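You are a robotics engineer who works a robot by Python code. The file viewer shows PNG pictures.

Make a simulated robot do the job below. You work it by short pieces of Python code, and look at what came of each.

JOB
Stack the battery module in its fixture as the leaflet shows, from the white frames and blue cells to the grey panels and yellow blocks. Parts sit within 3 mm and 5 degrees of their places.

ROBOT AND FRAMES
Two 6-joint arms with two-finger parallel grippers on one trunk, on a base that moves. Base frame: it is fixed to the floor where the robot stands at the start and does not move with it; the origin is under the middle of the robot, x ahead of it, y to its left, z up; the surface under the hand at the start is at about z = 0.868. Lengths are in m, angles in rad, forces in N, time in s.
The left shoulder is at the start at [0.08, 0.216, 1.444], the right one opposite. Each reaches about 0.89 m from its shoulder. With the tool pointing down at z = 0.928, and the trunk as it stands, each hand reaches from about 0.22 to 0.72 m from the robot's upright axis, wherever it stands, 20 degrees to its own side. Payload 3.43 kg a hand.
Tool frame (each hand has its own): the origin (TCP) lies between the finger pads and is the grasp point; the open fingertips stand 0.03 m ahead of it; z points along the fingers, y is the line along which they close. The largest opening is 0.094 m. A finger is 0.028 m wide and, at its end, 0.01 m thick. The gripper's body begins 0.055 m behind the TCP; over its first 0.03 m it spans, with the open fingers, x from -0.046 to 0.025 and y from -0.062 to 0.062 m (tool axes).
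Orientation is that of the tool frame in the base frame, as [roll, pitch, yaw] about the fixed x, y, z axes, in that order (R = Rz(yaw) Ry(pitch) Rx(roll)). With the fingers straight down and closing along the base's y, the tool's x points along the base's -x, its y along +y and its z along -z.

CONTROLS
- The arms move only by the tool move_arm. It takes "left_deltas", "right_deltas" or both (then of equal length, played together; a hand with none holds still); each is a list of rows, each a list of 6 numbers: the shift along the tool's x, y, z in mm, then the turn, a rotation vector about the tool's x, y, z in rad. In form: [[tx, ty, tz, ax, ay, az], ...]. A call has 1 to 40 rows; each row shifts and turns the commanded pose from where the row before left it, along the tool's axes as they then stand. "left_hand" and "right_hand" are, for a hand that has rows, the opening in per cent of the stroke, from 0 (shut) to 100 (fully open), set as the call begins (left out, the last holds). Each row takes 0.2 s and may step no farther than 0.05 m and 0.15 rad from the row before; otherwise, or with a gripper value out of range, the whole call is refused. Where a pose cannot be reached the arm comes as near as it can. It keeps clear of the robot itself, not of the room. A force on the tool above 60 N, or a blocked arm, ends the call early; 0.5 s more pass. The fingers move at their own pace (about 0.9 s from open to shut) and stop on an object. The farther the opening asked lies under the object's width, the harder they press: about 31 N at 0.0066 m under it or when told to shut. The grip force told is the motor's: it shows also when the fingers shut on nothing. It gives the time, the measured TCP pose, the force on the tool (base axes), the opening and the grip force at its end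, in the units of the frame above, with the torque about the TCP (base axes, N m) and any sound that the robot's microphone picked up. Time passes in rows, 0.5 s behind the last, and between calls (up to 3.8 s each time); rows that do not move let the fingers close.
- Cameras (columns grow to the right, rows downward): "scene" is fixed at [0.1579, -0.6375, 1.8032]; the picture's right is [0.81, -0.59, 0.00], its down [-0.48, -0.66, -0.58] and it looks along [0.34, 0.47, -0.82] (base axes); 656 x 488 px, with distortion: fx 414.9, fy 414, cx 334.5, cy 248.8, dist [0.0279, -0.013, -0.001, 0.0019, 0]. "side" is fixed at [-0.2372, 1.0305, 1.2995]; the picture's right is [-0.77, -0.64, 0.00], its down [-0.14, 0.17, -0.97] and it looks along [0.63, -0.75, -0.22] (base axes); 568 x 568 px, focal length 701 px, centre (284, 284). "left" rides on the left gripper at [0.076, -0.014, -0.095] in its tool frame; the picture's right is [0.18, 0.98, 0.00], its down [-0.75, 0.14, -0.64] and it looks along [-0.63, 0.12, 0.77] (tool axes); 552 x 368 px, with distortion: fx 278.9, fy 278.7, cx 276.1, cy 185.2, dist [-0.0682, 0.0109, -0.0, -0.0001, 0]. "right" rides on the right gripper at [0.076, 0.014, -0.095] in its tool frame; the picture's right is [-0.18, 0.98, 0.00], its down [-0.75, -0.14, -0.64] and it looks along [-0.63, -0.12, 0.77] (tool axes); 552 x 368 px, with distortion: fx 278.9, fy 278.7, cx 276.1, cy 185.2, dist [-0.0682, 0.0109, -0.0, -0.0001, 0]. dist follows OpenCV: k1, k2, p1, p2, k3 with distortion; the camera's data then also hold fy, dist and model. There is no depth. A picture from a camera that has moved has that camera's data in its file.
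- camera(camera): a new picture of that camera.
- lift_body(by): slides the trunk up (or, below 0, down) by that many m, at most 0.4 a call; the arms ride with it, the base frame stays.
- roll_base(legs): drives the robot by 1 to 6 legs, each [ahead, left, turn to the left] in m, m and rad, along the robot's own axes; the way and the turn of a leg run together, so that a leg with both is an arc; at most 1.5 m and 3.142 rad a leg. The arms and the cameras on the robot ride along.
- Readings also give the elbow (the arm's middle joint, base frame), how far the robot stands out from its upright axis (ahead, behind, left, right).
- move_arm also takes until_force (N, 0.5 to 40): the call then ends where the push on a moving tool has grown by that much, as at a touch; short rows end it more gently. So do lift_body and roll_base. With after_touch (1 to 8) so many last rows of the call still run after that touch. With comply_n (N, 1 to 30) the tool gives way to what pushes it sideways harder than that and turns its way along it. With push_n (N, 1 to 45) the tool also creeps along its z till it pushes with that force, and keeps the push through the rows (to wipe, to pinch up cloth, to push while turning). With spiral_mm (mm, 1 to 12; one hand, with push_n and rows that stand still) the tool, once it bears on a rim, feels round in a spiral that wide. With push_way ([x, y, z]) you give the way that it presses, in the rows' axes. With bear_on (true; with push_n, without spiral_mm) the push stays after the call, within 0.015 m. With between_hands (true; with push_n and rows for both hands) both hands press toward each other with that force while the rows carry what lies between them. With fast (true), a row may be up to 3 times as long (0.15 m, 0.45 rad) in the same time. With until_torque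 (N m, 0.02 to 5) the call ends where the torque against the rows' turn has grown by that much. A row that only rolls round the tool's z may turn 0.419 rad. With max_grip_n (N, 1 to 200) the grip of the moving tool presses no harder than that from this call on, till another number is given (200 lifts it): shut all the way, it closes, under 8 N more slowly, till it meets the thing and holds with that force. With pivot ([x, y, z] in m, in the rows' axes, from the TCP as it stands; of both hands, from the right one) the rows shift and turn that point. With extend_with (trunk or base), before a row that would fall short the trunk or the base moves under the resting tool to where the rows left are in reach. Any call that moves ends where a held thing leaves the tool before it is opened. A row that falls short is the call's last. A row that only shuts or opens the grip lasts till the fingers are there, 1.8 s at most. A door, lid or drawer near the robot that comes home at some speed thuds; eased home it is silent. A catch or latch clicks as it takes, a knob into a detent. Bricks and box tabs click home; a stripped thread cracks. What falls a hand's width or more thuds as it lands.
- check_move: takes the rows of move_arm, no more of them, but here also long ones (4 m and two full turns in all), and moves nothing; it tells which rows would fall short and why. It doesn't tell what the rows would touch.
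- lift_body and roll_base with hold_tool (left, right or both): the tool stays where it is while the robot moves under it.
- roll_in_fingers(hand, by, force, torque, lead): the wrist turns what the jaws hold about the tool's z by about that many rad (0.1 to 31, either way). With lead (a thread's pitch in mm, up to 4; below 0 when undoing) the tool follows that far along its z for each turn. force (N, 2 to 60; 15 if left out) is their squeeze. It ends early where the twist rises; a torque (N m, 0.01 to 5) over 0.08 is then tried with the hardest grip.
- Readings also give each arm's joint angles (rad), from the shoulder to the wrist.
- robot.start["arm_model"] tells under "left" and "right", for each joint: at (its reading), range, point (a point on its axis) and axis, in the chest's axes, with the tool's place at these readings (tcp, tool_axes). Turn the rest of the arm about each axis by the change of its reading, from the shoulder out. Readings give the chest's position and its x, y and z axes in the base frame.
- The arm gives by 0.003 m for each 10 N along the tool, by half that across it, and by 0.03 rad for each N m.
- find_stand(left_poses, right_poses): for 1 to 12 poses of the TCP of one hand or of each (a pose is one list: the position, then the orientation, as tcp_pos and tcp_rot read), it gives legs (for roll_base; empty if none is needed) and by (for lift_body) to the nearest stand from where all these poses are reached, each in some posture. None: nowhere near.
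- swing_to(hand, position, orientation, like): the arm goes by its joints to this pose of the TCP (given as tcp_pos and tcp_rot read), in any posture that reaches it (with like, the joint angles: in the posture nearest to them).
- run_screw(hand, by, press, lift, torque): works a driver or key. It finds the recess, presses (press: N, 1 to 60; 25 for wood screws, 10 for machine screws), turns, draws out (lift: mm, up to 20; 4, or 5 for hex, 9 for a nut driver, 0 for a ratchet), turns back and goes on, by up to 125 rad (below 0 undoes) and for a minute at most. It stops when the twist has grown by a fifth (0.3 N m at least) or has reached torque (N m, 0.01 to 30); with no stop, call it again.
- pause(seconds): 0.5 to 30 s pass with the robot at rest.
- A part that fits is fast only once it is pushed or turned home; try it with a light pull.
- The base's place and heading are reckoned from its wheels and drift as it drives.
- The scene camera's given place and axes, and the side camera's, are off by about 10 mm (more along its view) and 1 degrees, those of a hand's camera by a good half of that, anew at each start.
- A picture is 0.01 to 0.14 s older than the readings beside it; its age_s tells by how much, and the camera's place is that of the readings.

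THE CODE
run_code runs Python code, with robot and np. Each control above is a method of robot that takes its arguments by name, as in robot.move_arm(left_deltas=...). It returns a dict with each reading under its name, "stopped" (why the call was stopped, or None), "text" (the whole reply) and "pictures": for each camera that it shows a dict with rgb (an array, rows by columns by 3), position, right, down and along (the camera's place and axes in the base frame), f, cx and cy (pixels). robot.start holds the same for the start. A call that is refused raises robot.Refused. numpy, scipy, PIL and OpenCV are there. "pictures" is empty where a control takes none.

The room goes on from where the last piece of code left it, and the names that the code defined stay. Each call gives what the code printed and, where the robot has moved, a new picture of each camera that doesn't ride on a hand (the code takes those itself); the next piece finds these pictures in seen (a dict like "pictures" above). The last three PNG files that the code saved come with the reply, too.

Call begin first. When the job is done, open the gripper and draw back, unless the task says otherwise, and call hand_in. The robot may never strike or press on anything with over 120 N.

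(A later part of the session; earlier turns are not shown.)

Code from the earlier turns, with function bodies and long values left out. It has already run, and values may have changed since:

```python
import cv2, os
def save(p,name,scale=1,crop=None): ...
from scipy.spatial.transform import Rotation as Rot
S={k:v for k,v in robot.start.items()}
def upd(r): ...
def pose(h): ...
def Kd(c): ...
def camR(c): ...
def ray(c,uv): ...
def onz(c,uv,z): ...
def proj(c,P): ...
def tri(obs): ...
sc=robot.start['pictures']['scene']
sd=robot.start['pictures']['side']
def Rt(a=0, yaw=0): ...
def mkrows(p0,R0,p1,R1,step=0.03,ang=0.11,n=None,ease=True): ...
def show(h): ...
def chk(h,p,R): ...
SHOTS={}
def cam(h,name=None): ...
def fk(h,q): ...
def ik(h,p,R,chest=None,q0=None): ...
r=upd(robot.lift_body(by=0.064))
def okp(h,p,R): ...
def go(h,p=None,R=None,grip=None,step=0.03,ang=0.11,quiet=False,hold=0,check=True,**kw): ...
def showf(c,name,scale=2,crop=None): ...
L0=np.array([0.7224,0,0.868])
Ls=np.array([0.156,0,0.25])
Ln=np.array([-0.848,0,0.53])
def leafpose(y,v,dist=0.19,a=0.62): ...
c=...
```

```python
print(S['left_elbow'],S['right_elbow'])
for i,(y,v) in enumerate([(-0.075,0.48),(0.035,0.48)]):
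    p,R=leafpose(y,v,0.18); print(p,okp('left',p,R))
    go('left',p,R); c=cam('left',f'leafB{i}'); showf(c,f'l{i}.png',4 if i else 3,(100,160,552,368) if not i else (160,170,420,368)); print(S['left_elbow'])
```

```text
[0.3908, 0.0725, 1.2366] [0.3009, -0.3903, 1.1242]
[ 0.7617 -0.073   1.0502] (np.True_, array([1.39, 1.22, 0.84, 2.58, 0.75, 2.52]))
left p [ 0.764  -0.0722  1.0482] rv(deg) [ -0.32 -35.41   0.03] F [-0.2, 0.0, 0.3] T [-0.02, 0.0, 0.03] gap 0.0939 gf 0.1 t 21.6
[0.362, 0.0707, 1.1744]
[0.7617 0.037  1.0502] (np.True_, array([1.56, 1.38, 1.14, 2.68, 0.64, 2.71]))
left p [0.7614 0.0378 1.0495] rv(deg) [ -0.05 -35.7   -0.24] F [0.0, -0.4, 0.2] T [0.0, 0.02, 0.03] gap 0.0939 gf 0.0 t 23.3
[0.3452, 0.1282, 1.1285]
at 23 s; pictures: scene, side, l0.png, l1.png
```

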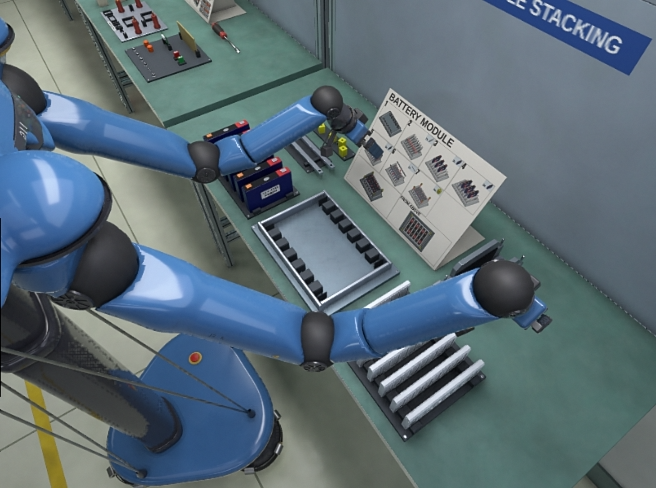

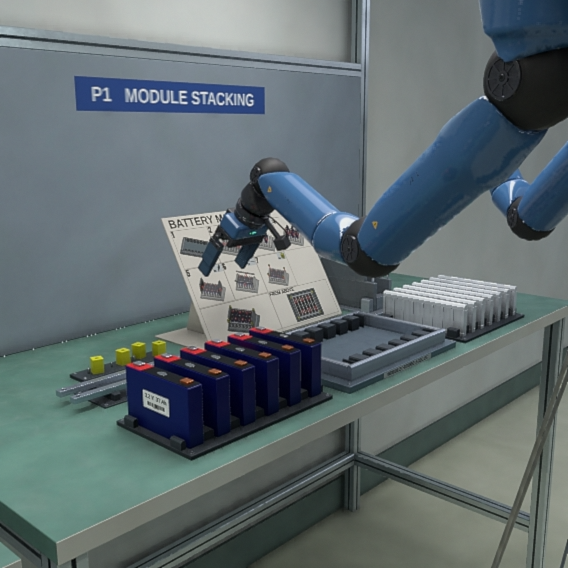

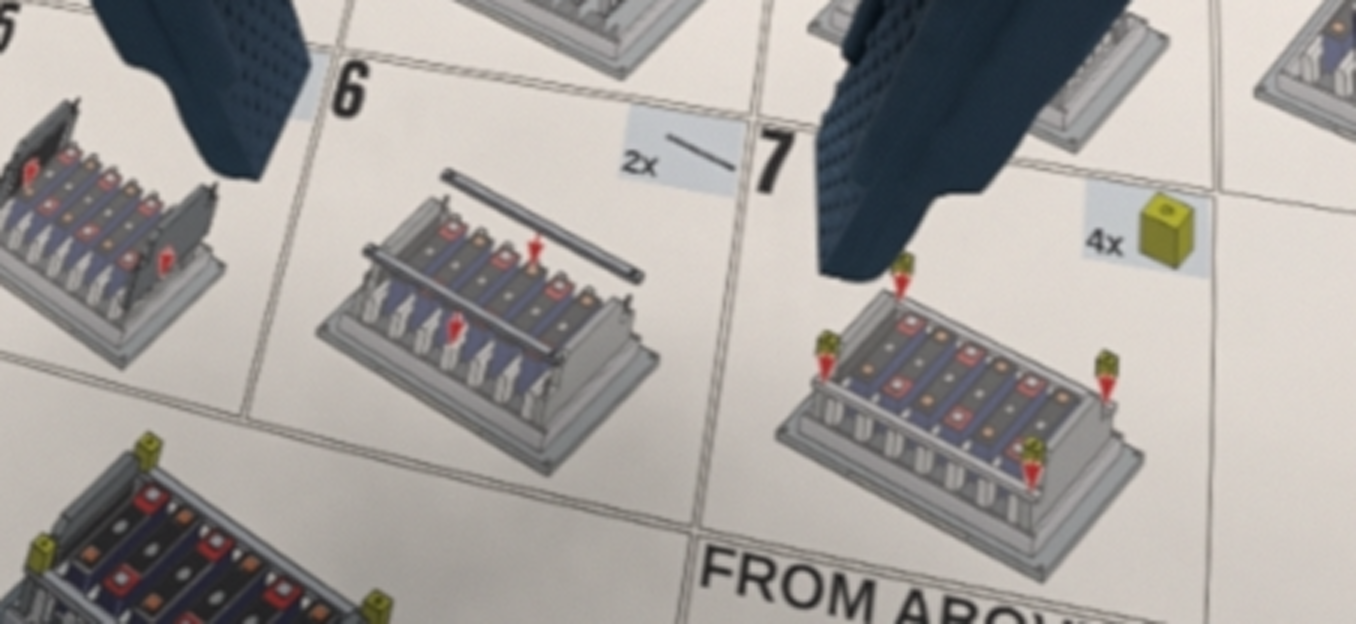

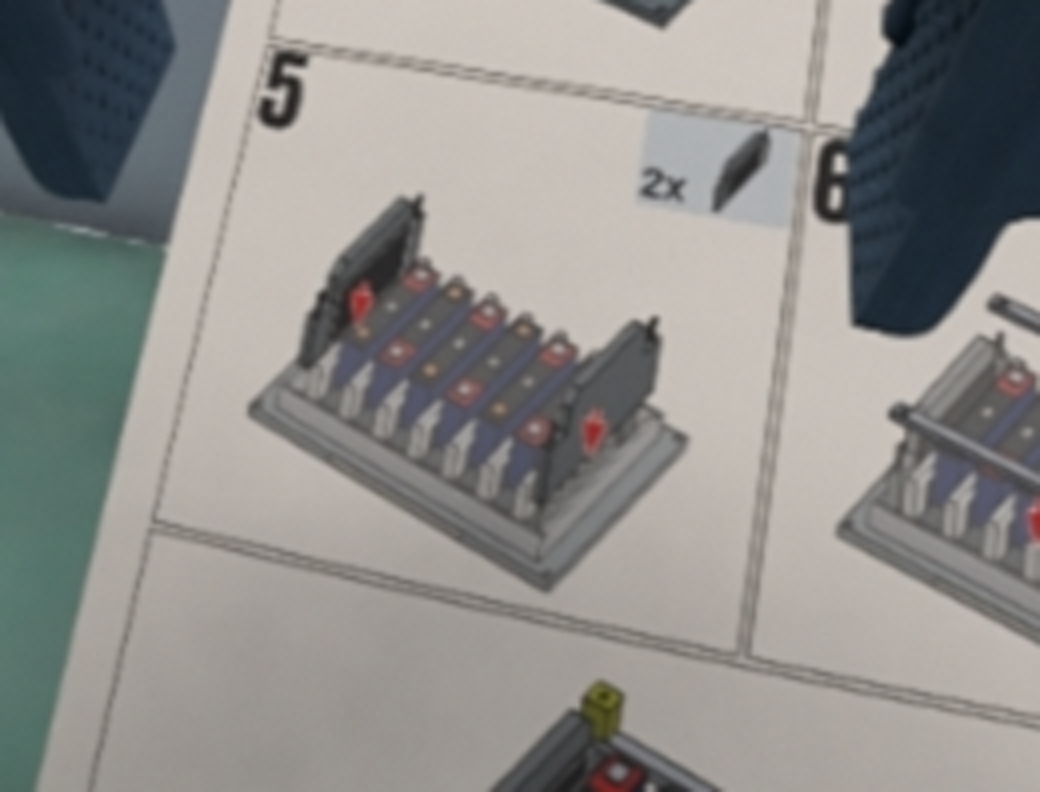

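```python
for i,(y,v) in enumerate([(-0.02,0.19),(-0.14,0.19)]):
    p,R=leafpose(y,v,0.19); print(p,okp('left',p,R))
    go('left',p,R); c=cam('left',f'leafC{i}'); showf(c,f'l{i}.png',4,(160,170,420,368) if not i else (230,170,530,368)); print(S['left_elbow'])
go('left',[0.74,-0.14,1.12],Rt(0.65,-0.35)); c=cam('left','leafD'); showf(c,'l2.png',3,(100,130,552,368))
```

```text
[ 0.708 -0.018  0.983] (np.True_, array([1.44, 1.53, 1.2 , 2.61, 0.7 , 2.58]))
left p [ 0.7072 -0.0184  0.9839] rv(deg) [  0.22 -35.75   0.45] F [0.3, -0.9, 0.0] T [-0.02, 0.02, -0.02] gap 0.0939 gf 0.1 t 25.1
[0.3017, 0.1112, 1.0883]
[ 0.708 -0.138  0.983] (np.True_, array([1.26, 1.3 , 0.78, 2.49, 0.83, 2.34]))
left p [ 0.7082 -0.1371  0.9828] rv(deg) [ -0.15 -35.41   0.08] F [-0.7, -0.1, 0.2] T [-0.03, 0.01, -0.01] gap 0.0939 gf 0.1 t 26.8
[0.3251, 0.0447, 1.1484]
left p [ 0.7383 -0.1418  1.121 ] rv(deg) [ -6.39 -36.59 -19.65] F [0.7, 0.0, 0.3] T [-0.01, 0.02, -0.02] gap 0.0939 gf 0.0 t 28.5
at 28 s; pictures: scene, side, l0.png, l1.png, l2.png
```

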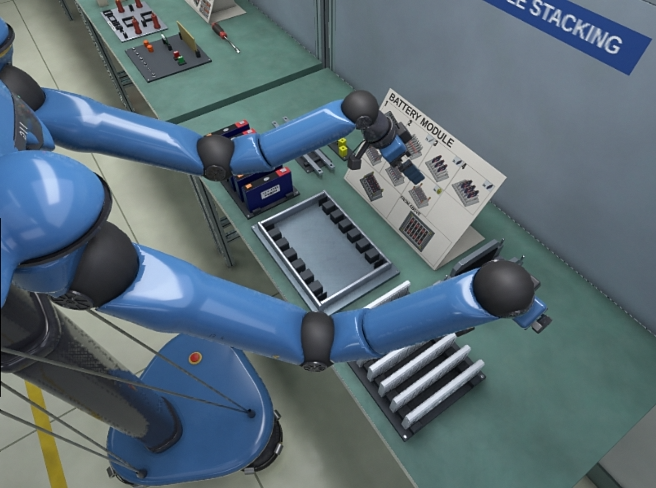

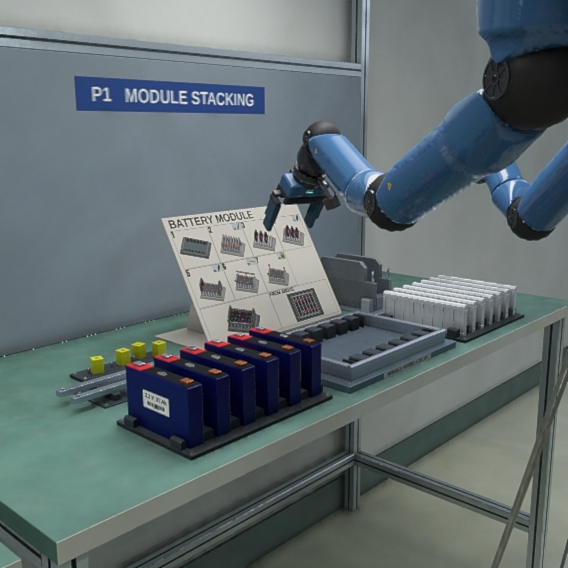

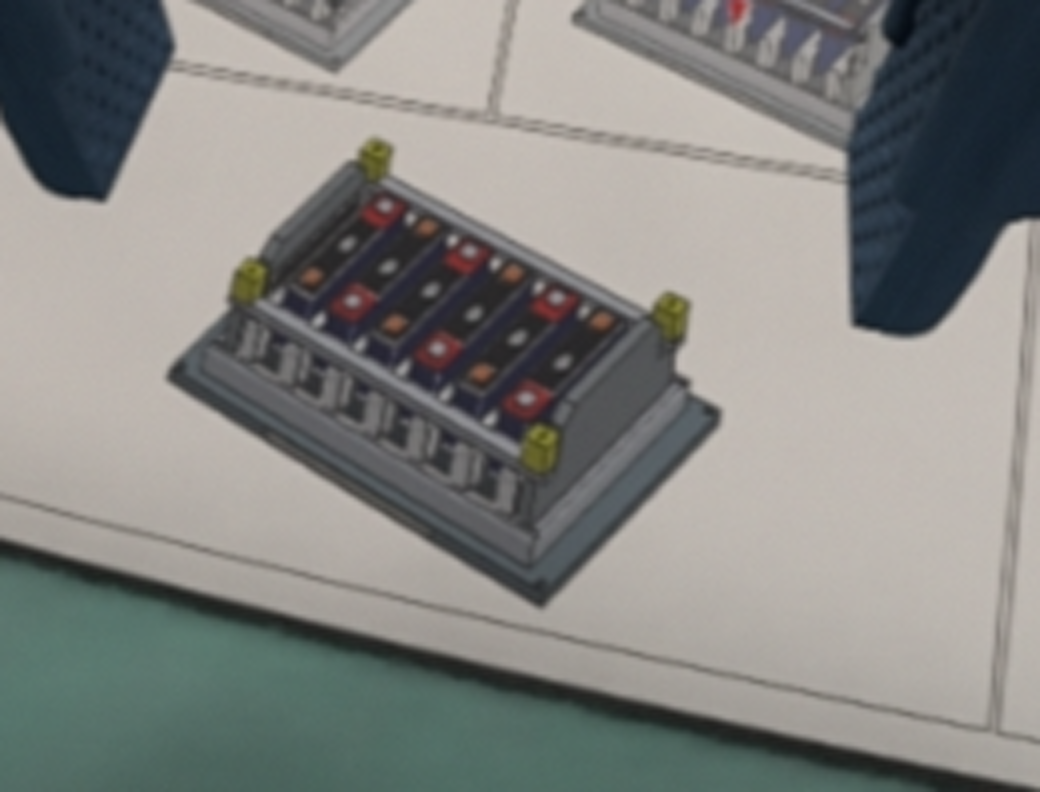

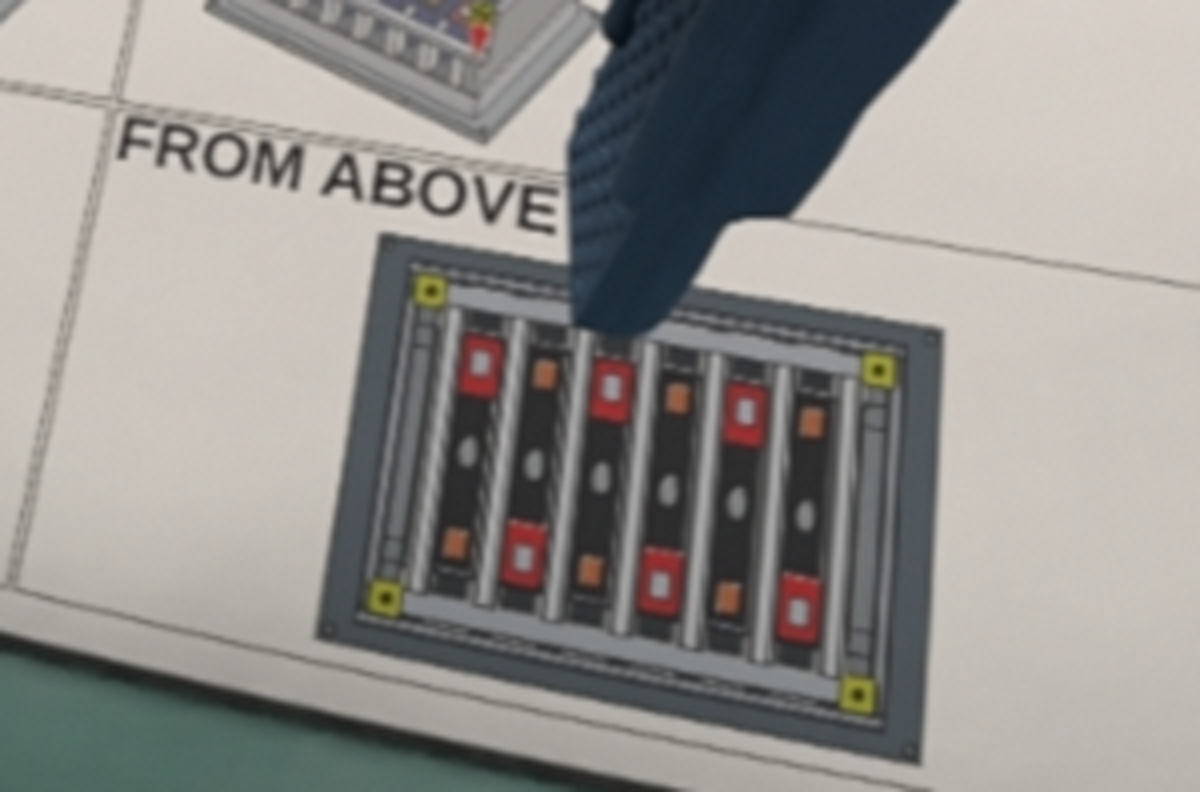

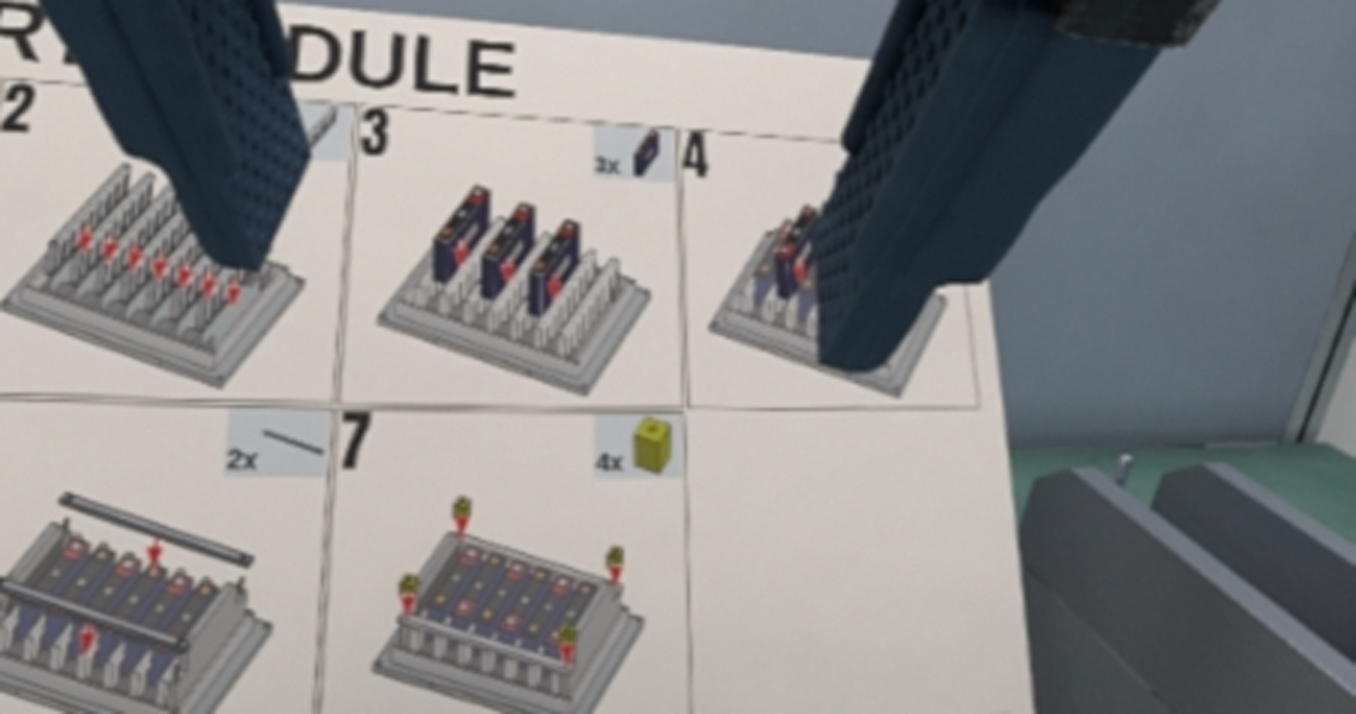

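```python
go('left',[0.64,-0.05,1.10],Rt(0.45))
upd(robot.lift_body(by=0.149)); show('left'); show('right'); print(S['trunk travel left (down, up)'])
go('right',[0.60,-0.50,1.16],Rt(0.25))
go('left',[0.56,-0.08,1.15],Rt(0.15)); c=cam('left','fx0'); showf(c,'l0.png',2.5,(0,100,552,368))
go('left',[0.57,0.03,1.02],Rt(0.0)); c=cam('left','fx1'); showf(c,'l1.png',2.5,(0,100,552,368))
c=cam('right','fr0'); showf(c,'l2.png',2.5,(0,100,552,368))
```

```text
left p [ 0.6412 -0.0505  1.1006] rv(deg) [ -0.35 -26.24   0.  ] F [-0.1, 0.8, 0.0] T [-0.01, 0.02, -0.02] gap 0.0939 gf 0.1 t 30.1
left p [ 0.6415 -0.0497  1.2485] rv(deg) [ -0.26 -26.13  -0.08] F [-0.1, 0.4, -0.9] T [0.03, 0.03, 0.0] gap 0.0939 gf 0.0 t 32.5
right p [ 0.6215 -0.548   1.2975] rv(deg) [ -0.19 -35.07   0.12] F [0.1, -0.5, 0.1] T [0.01, 0.02, -0.01] gap 0.094 gf 0.0 t 32.5
[-0.838, 0.002]
right p [ 0.5994 -0.4995  1.1611] rv(deg) [ -0.21 -14.84  -0.06] F [-0.5, -0.5, 0.0] T [0.0, 0.01, -0.03] gap 0.094 gf 0.1 t 34.6
left p [ 0.5607 -0.0806  1.1507] rv(deg) [ 0.16 -8.19  0.22] F [-0.4, 0.2, -0.7] T [0.0, 0.04, 0.02] gap 0.0939 gf 0.0 t 36.5
left p [0.5689 0.033  1.02  ] rv(deg) [-0.03 -0.29  0.03] F [-0.1, 0.2, -0.6] T [-0.03, 0.0, -0.01] gap 0.0939 gf 0.1 t 38.6
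at 39 s; pictures: scene, side, l0.png, l1.png, l2.png
```

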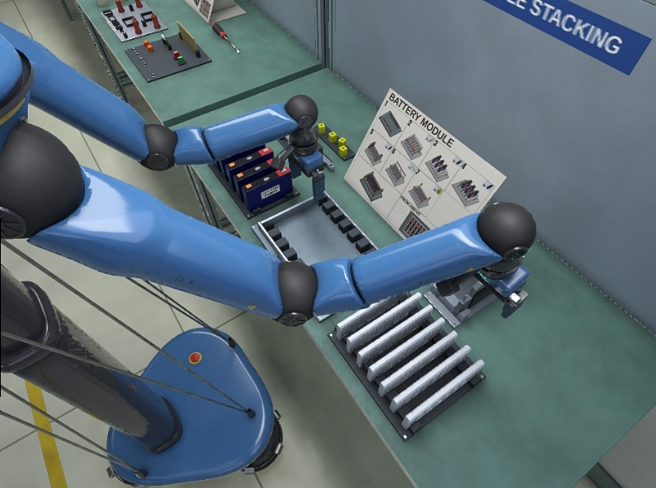

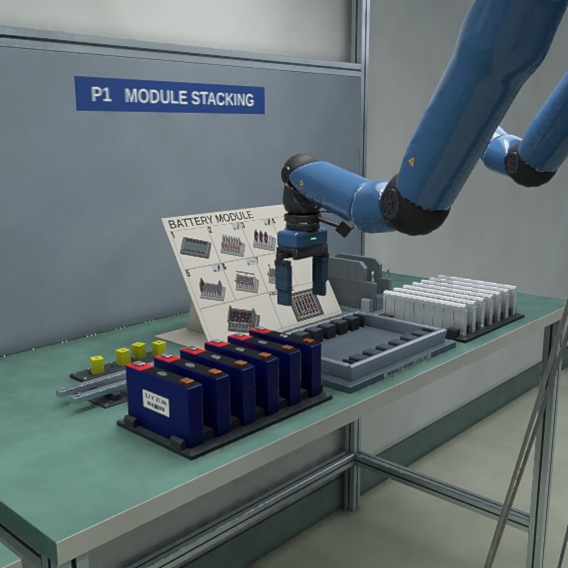

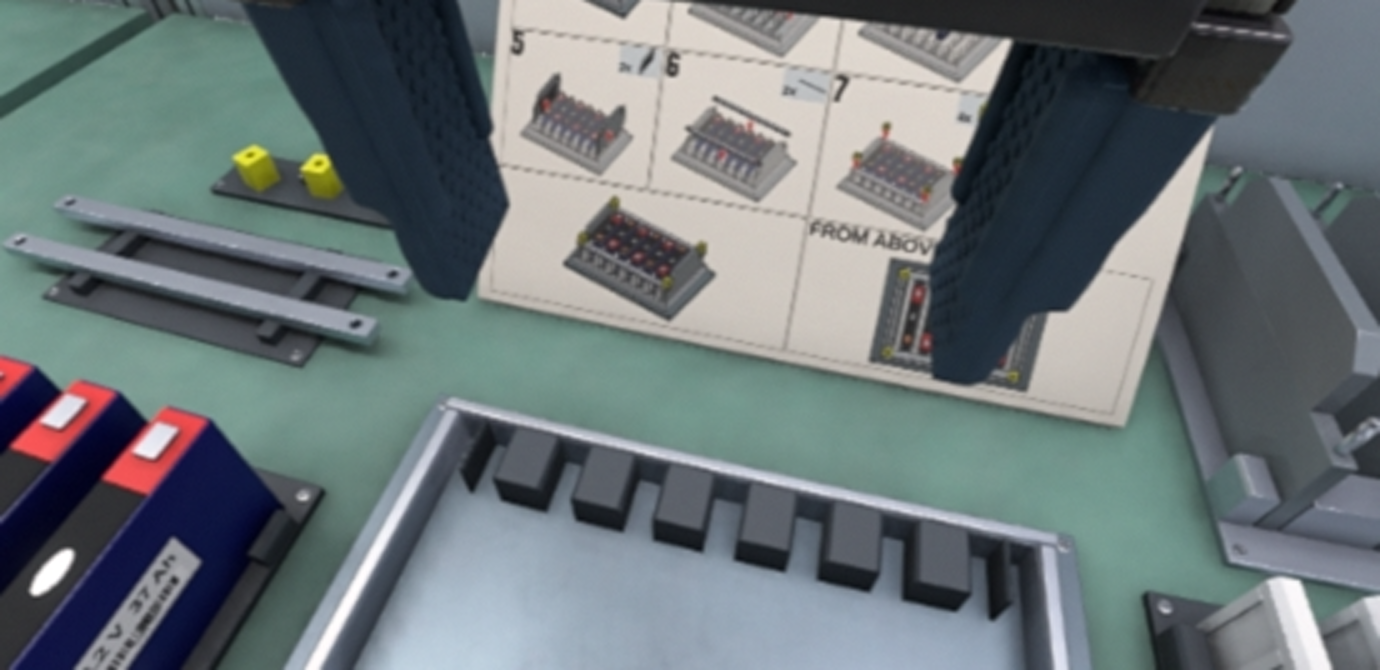

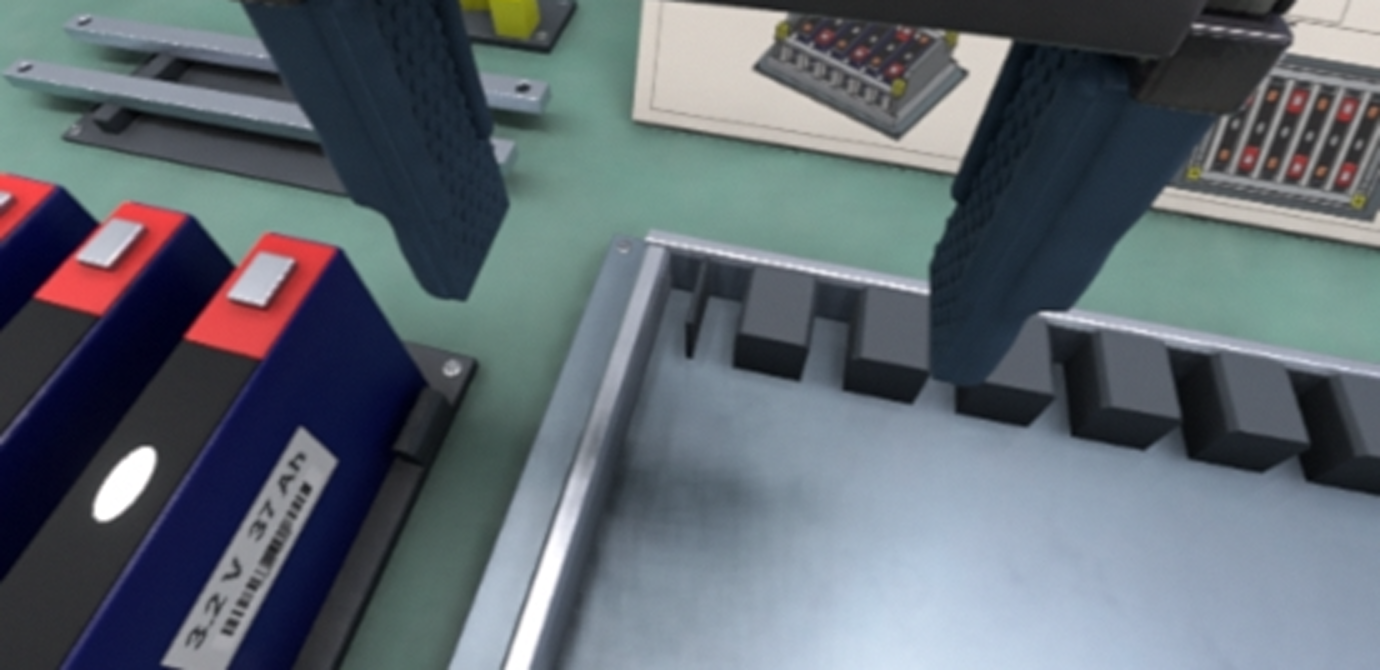

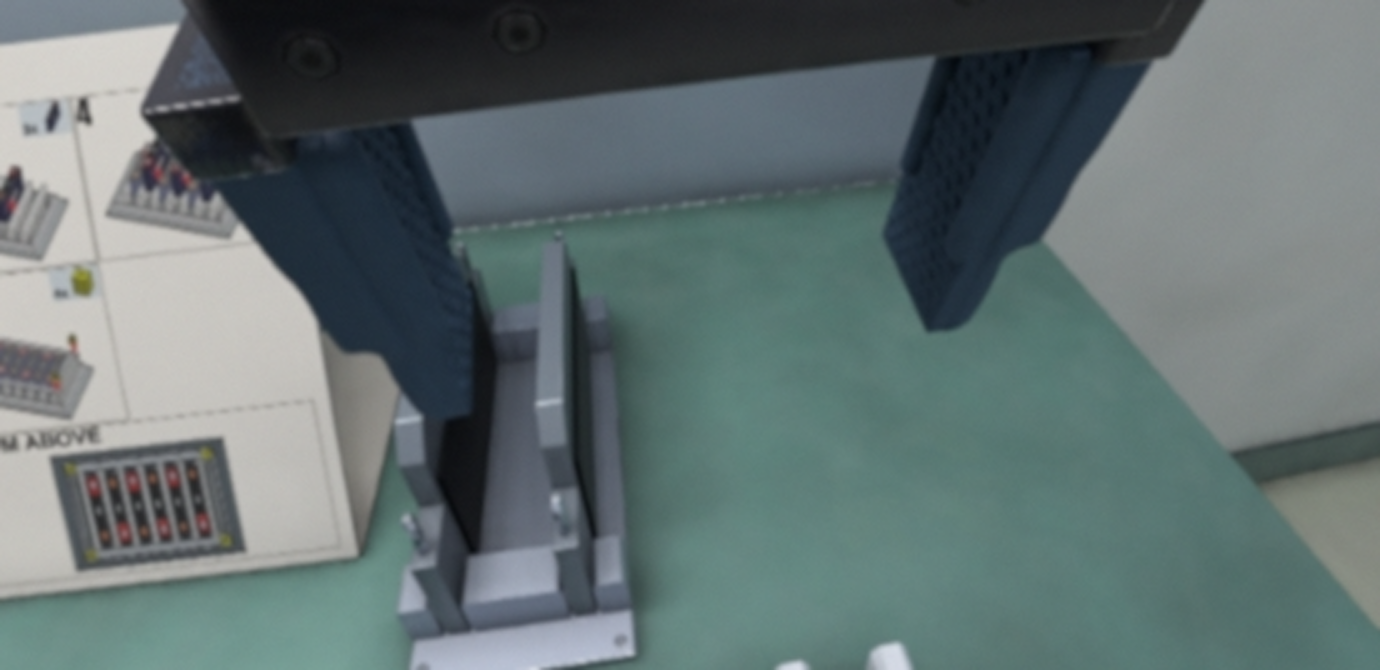

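```python
go('left',[0.60,0.10,1.13],Rt(0.15))
r=upd(robot.roll_base(legs=[[-0.06,-0.07,0.0]])); print(r['text'])
for i in range(4):
    r=upd(robot.pause(seconds=0.5)); print(S['left_tcp_pos'],S['left_tcp_rot'],S['left_joint angles'],S['chest position'],S['robot x, y, heading'])
for i in range(6):
    r=upd(robot.move_arm(left_deltas=[[0]*6])); print(S['left_tcp_pos'],S['left_tcp_rot'],S['left_joint angles'],S['chest position'],S['robot x, y, heading'])
```

```text
left p [0.6007 0.099  1.1306] rv(deg) [-0.21 -8.54 -0.05] F [0.2, -0.4, 0.4] T [-0.01, 0.02, 0.0] gap 0.0939 gf 0.1 t 40.4
t: 42.3
left_tcp_pos: [0.5406, 0.0289, 1.1321]
left_tcp_rot: [-3.14, 0.15, -3.14]
left_force: [0.4, -0.5, 0.4]
left_wrist_torque: [-0.01, -0.01, 0.02]
left_finger_gap: 0.0939
left_finger_force: 0.0
left_joint angles: [-0.232, 0.513, 0.0, 1.578, -0.033, -1.944, 0.216]
left_elbow: [0.2214, 0.0984, 1.2099]
right_tcp_pos: [0.5378, -0.5684, 1.16]
right_tcp_rot: [-3.138, 0.261, -3.14]
right_force: [-0.5, 0.2, 0.1]
right_wrist_torque: [0.03, 0.0, -0.01]
right_finger_gap: 0.094
right_finger_force: 0.1
right_joint angles: [0.546, 0.651, 0.0, 1.421, 0.136, -1.845, -0.494]
right_elbow: [0.2319, -0.414, 1.2397]
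trunk travel left (down, up): [-0.837, 0.003]
robot x, y, heading: [-0.0585, -0.0702, 0.004]
stands out: [0.637, 0.387, 0.361, 0.564]
chest position: [-0.0612, -0.0704, 1.5055]
chest axes: [[1.0, 0.0018, 0.0009], [-0.0018, 1.0, 0.0015], [-0.0009, -0.0015, 1.0]]
[0.5403, 0.0311, 1.13] [-3.139, 0.148, -3.141] [-0.232, 0.513, 0.0, 1.578, -0.033, -1.944, 0.216] [-0.0604, -0.0679, 1.5044] [-0.0581, -0.0698, 0.004]
[0.5411, 0.0321, 1.1297] [-3.139, 0.148, -3.141] [-0.232, 0.513, 0.0, 1.578, -0.033, -1.944, 0.216] [-0.06, -0.069, 1.5047] [-0.0581, -0.0698, 0.004]
[0.541, 0.0321, 1.1299] [-3.139, 0.148, -3.141] [-0.232, 0.513, 0.0, 1.578, -0.033, -1.944, 0.216] [-0.0591, -0.0689, 1.5049] [-0.0581, -0.0699, 0.004]
[0.5408, 0.0319, 1.13] [-3.139, 0.148, -3.141] [-0.232, 0.513, 0.0, 1.578, -0.033, -1.944, 0.216] [-0.0594, -0.0692, 1.5049] [-0.0581, -0.0699, 0.004]
[0.5404, 0.0303, 1.1307] [-3.139, 0.148, -3.141] [-0.234, 0.513, 0.0, 1.578, -0.033, -1.948, 0.218] [-0.0592, -0.0689, 1.5049] [-0.0581, -0.0699, 0.004]
[0.5404, 0.0302, 1.1308] [-3.139, 0.148, -3.141] [-0.234, 0.515, 0.0, 1.578, -0.033, -1.948, 0.218] [-0.0592, -0.069, 1.5049] [-0.0581, -0.0699, 0.004]
[0.5405, 0.0302, 1.1308] [-3.139, 0.148, -3.141] [-0.234, 0.515, 0.0, 1.578, -0.033, -1.946, 0.218] [-0.0592, -0.069, 1.5049] [-0.0581, -0.0699, 0.004]
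[0.5405, 0.0302, 1.1308] [-3.139, 0.148, -3.141] [-0.234, 0.515, 0.0, 1.578, -0.033, -1.946, 0.218] [-0.0592, -0.069, 1.5049] [-0.0581, -0.0699, 0.004]
[0.5405, 0.0302, 1.1308] [-3.139, 0.148, -3.141] [-0.234, 0.515, 0.0, 1.578, -0.033, -1.946, 0.218] [-0.0592, -0.069, 1.5049] [-0.0581, -0.0699, 0.004]
[0.5405, 0.0302, 1.1308] [-3.139, 0.148, -3.141] [-0.234, 0.515, 0.0, 1.578, -0.033, -1.946, 0.218] [-0.0592, -0.069, 1.5049] [-0.0581, -0.0699, 0.004]
at 47 s; pictures: scene, side
```

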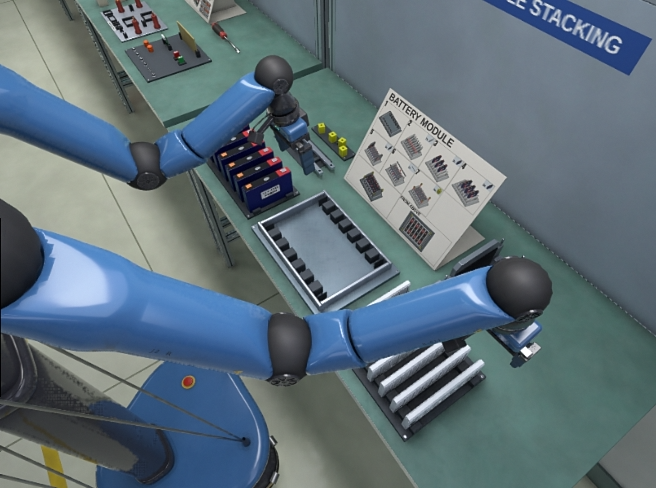

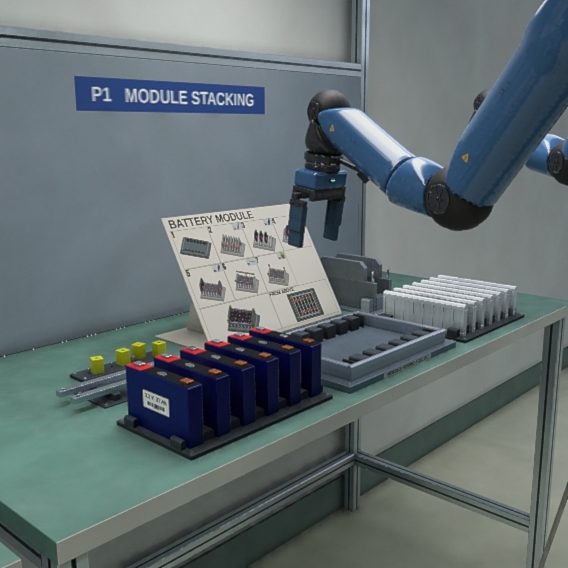

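```python
CMD={h:pose(h) for h in('left','right')}
LOG=[]
def sync(h): CMD[h]=pose(h)
def mv(h,p=None,R=None,grip=None,step=0.03,ang=0.11,quiet=True,hold=2,check=True,n=None,**kw):
    p0,R0=CMD[h]
    p=p0.copy() if p is None else np.array(p,float); R=R0.copy() if R is None else R
    rows=mkrows(p0,R0,p,R,step,ang,n=n)+[[0]*6]*hold
    if check:
        t=robot.check_move(**{h+'_deltas':rows[:40]})['text']
        if 'every row is in reach' not in t: raise RuntimeError(t)
    ok=True
    while rows:
        a={h+'_deltas':rows[:40]}; rows=rows[40:]
        if grip is not None: a[h+'_hand']=grip
        r=upd(robot.move_arm(**a,**kw))
        for l in r['text'].split('\n'):
            if any(w in l for w in('sound','heard','microphone','click','thud')): print('  >>',l)
        if r['stopped']: print('STOPPED:',r['stopped']); ok=False; break
        if 'out of reach' in r['text']: print([l for l in r['text'].split('\n') if 'out of reach' in l]); ok=False; break
    if ok:
        CMD[h]=(p,R); pm,Rm=pose(h); LOG.append((h,p,R,pm,Rm))
    else: sync(h)
    if not quiet: show(h)
    return r
def cam(h,name=None):
    c=robot.camera(camera=h)['pictures'][h]
    if h in('left','right'): c['tcp'],c['R']=pose(h); c['cmd']=CMD[h]; c['gap']=S[h+'_finger_gap']; c['q']=S[h+'_joint angles']; c['base']=S['robot x, y, heading']
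    c['name']=h
    if name: SHOTS[name]=c
    return c
def sheet(names,fn,cols=3,scale=1):
    ims=[]
    for n in names:
        c=SHOTS[n]; a=np.ascontiguousarray(c['rgb'][::-1,::-1]).copy(); cv2.putText(a,n,(5,20),0,0.7,(255,255,0),2); ims.append(a)
    while len(ims)%cols: ims.append(np.zeros_like(ims[0]))
    save(np.vstack([np.hstack(ims[i:i+cols]) for i in range(0,len(ims),cols)]),fn,scale)
V=[((0.50,-0.08,1.08),0.0,0),((0.46,0.0,1.02),0.0,0),((0.45,-0.12,1.0),0.0,0),((0.55,-0.10,1.0),0.2,0),((0.58,-0.02,1.02),0.45,0),
   ((0.52,-0.04,1.04),0.0,-0.8),((0.52,-0.06,1.05),0.0,-1.57),((0.51,-0.06,1.04),0.0,-2.35),((0.51,-0.06,1.06),0.0,-3.1),((0.48,-0.10,1.0),0.0,-3.1),((0.52,-0.08,1.03),0,-1.57),((0.50,-0.08,1.04),0.0,0),((0.50,-0.08,1.04),0.0,0.8),((0.50,-0.10,1.05),0.0,1.57)]
names=[]
for i,(p,a,yw) in enumerate(V):
    try: mv('left',p,Rt(a,yw))
    except RuntimeError as e: print(i,e); continue
    cam('left',f'L{i}'); names.append(f'L{i}')
    print(i,(pose('left')[0]-CMD['left'][0])*1000,np.degrees(Rot.from_matrix(pose('left')[1]@CMD['left'][1].T).as_rotvec()).round(2),S['chest position'])
sheet(names[:9],'a.png');sheet(names[9:],'b.png')
```

```text
0 [ 0.   0.9 -0.7] [-0.09 -0.17  0.21] [-0.0592, -0.0689, 1.5049]
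1 [-0.6  0.8  0.3] [-0.15 -0.17  0.21] [-0.0592, -0.0691, 1.5049]
2 [-0.8  0.3  0.3] [-0.09 -0.17  0.21] [-0.0592, -0.069, 1.5049]
3 [ 0.2 -0.8  1.5] [-0.09  0.17  0.13] [-0.0592, -0.0691, 1.5049]
4 [ 0.3 -0.2  0.4] [-0.19 -0.06 -0.12] [-0.0591, -0.069, 1.5049]
5 [0.  1.2 0.8] [-0.35 -0.21  0.08] [-0.0591, -0.0689, 1.5049]
6 [ 0.6  1.1 -0.2] [-0.17  0.03 -0.21] [-0.0592, -0.069, 1.5049]
7 [1.8 1.5 0.2] [-0.06 -0.15  0.02] [-0.0592, -0.069, 1.5049]
8 [-0.2  1.1  0.7] [ 0.1  -0.11  0.02] [-0.0592, -0.0691, 1.5049]
9 [-0.2  2.7 -0.5] [ 0.1  -0.11  0.08] [-0.0592, -0.069, 1.5049]
10 [1.6 2.2 0. ] [-0.06  0.09  0.2 ] [-0.0592, -0.069, 1.5049]
11 [-0.8 -0.1  0.9] [0.09 0.   0.21] [-0.0592, -0.0689, 1.5049]
12 [1.2 0.8 1.5] [ 0.19 -0.05  0.32] [-0.0592, -0.0691, 1.5049]
13 [-0.6  1.1  0.8] [ 0.17  0.03 -0.08] [-0.0593, -0.069, 1.5049]
at 80 s; pictures: scene, side, a.png, b.png
```

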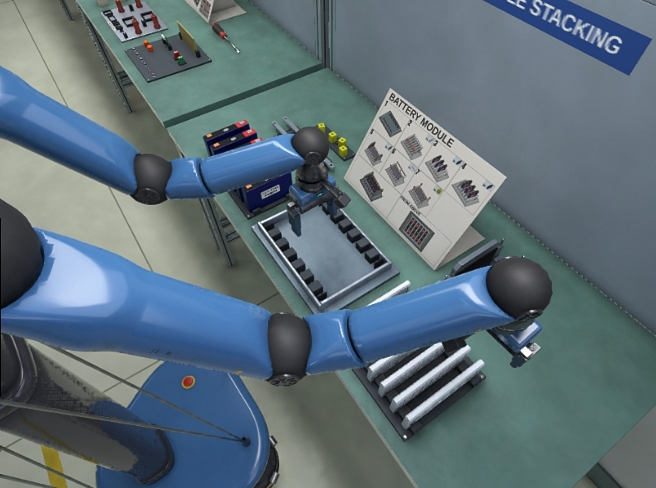

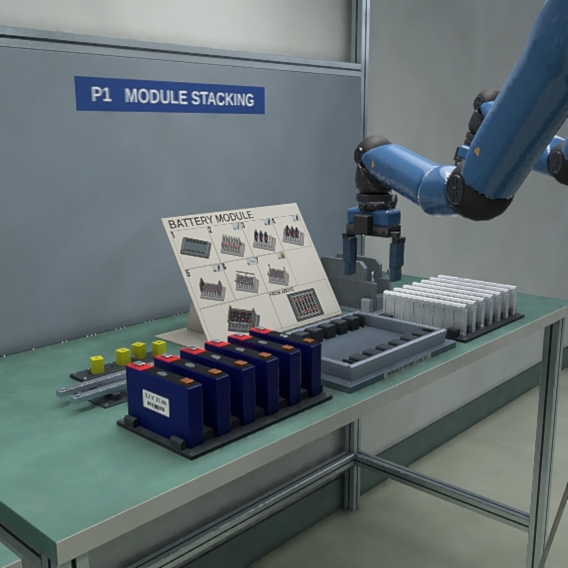

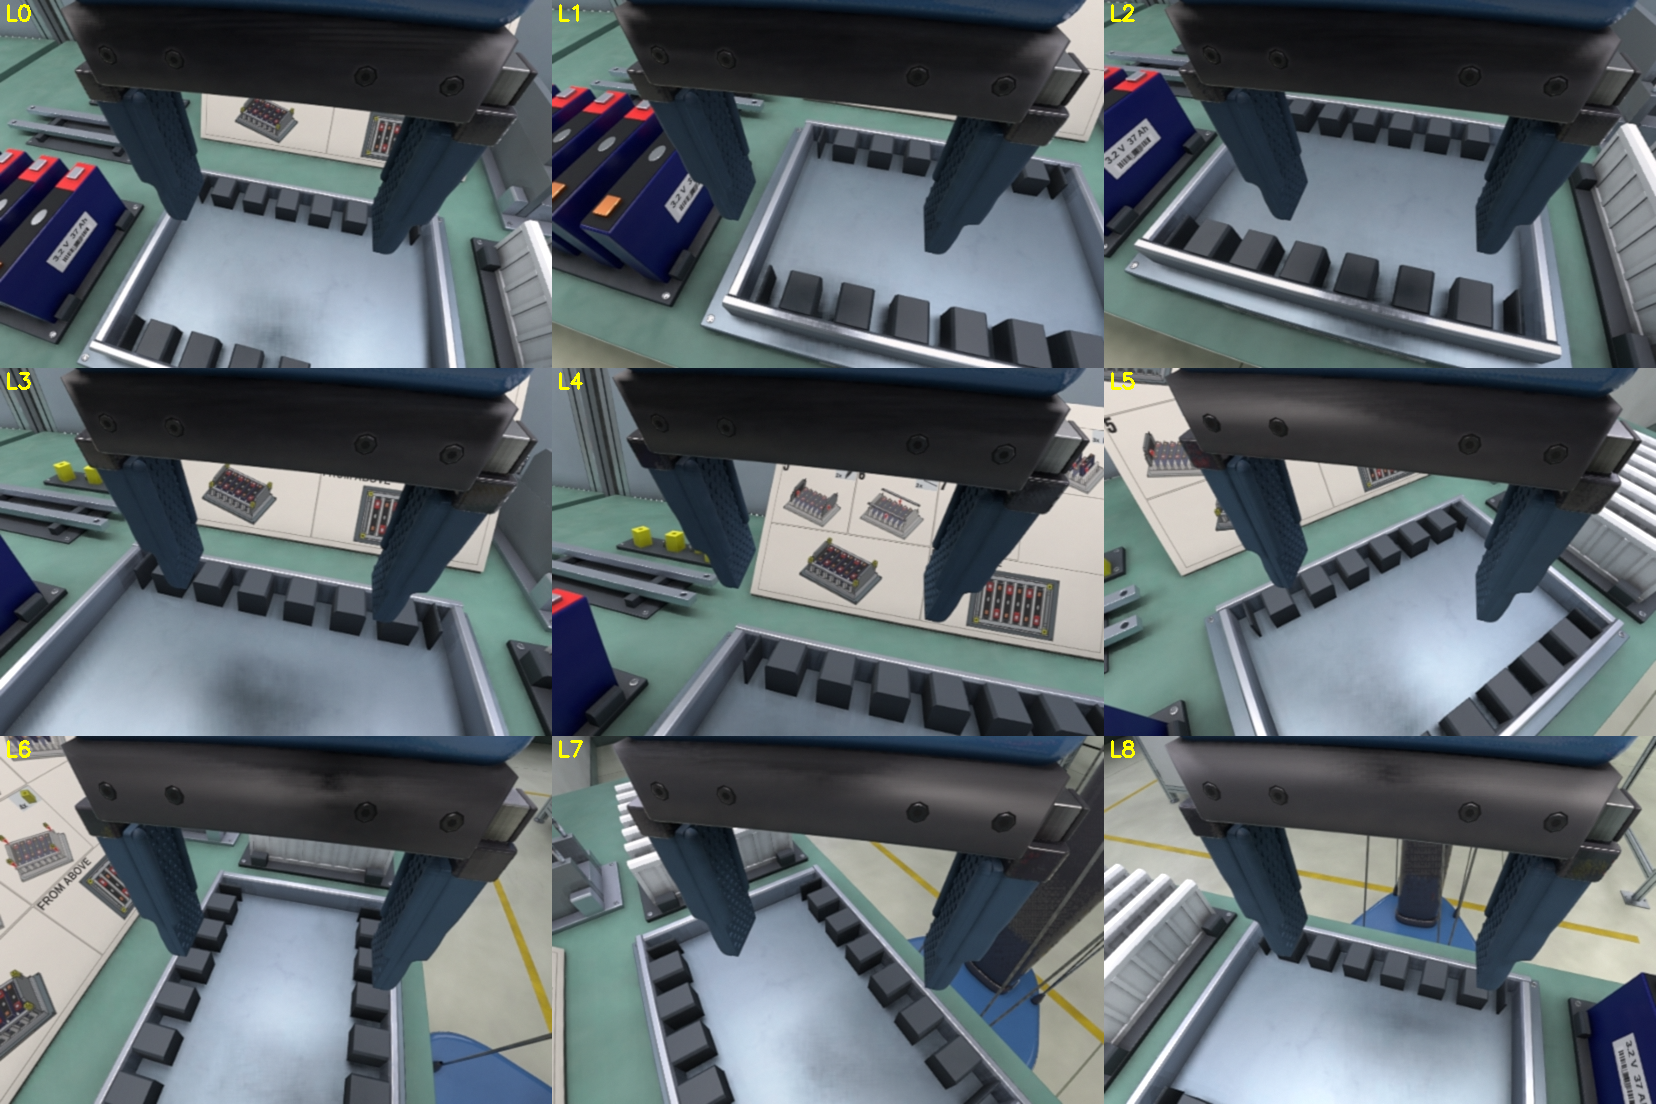

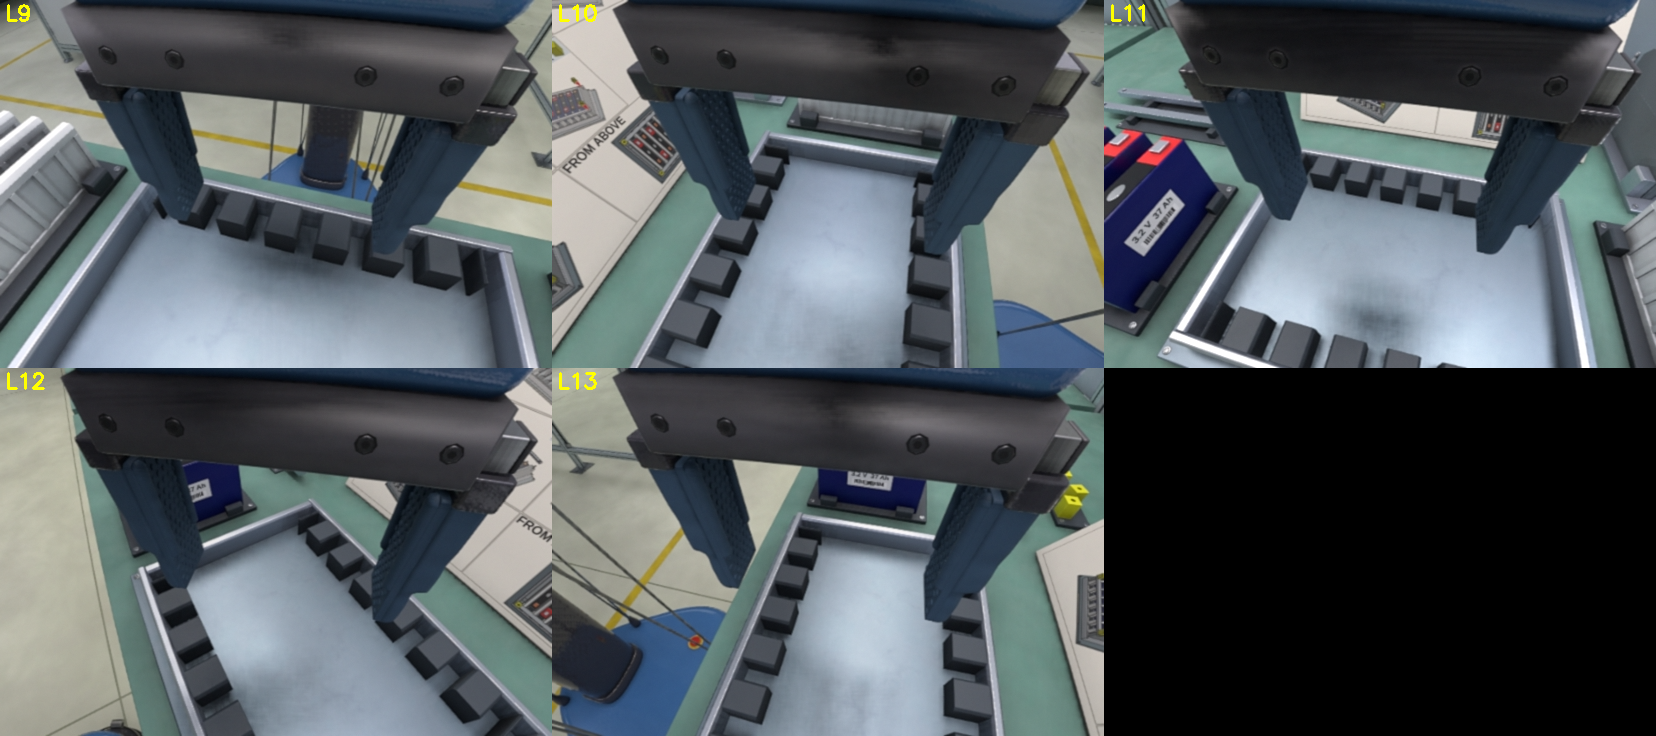

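```python
def tour(h,V,pre,k0=0):
    names=[]
    for i,(p,a,yw) in enumerate(V):
        try: mv(h,p,Rt(a,yw))
        except RuntimeError as e: print(i,e); continue
        cam(h,f'{pre}{i+k0}'); names.append(f'{pre}{i+k0}')
    return names
mv('left',(0.50,-0.05,1.075),Rt(0,0))
nC=tour('left',[((0.50,0.15,1.07),0,0),((0.49,0.27,1.07),0,0),((0.49,0.37,1.07),0,0),((0.44,0.30,1.06),0.05,0),((0.58,0.30,1.07),0.15,0)],'C')
mv('left',(0.52,0.36,1.12),Rt(0.15,0))
nF=tour('right',[((0.50,-0.52,1.08),0,0),((0.48,-0.42,1.06),0,0),((0.44,-0.36,1.05),0.05,0),((0.56,-0.36,1.04),0.1,0),((0.50,-0.3,1.04),0,0)],'F')
V=[((0.50,-0.10,1.08),0.0,0),((0.46,-0.02,1.02),0.0,0),((0.45,-0.14,1.0),0.0,0),((0.55,-0.12,1.0),0.2,0),((0.58,-0.14,1.02),0.45,0),
   ((0.52,-0.10,1.04),0.0,0.8),((0.52,-0.10,1.05),0.0,1.57),((0.51,-0.10,1.04),0.0,2.35),((0.51,-0.08,1.06),0.0,3.1),((0.48,-0.06,1.0),0.0,3.1),((0.52,-0.10,1.03),0,1.57),((0.50,-0.10,1.04),0.0,0),((0.50,-0.10,1.04),0.0,-0.8),((0.50,-0.12,1.05),0.0,-1.57),((0.50,-0.16,1.05),0.0,0)]
nR=tour('right',V,'R')
sheet(nC+nF,'a.png',3); sheet(nR,'b.png',4,0.8)
```

```text
at 142 s; pictures: scene, side, a.png, b.png
```

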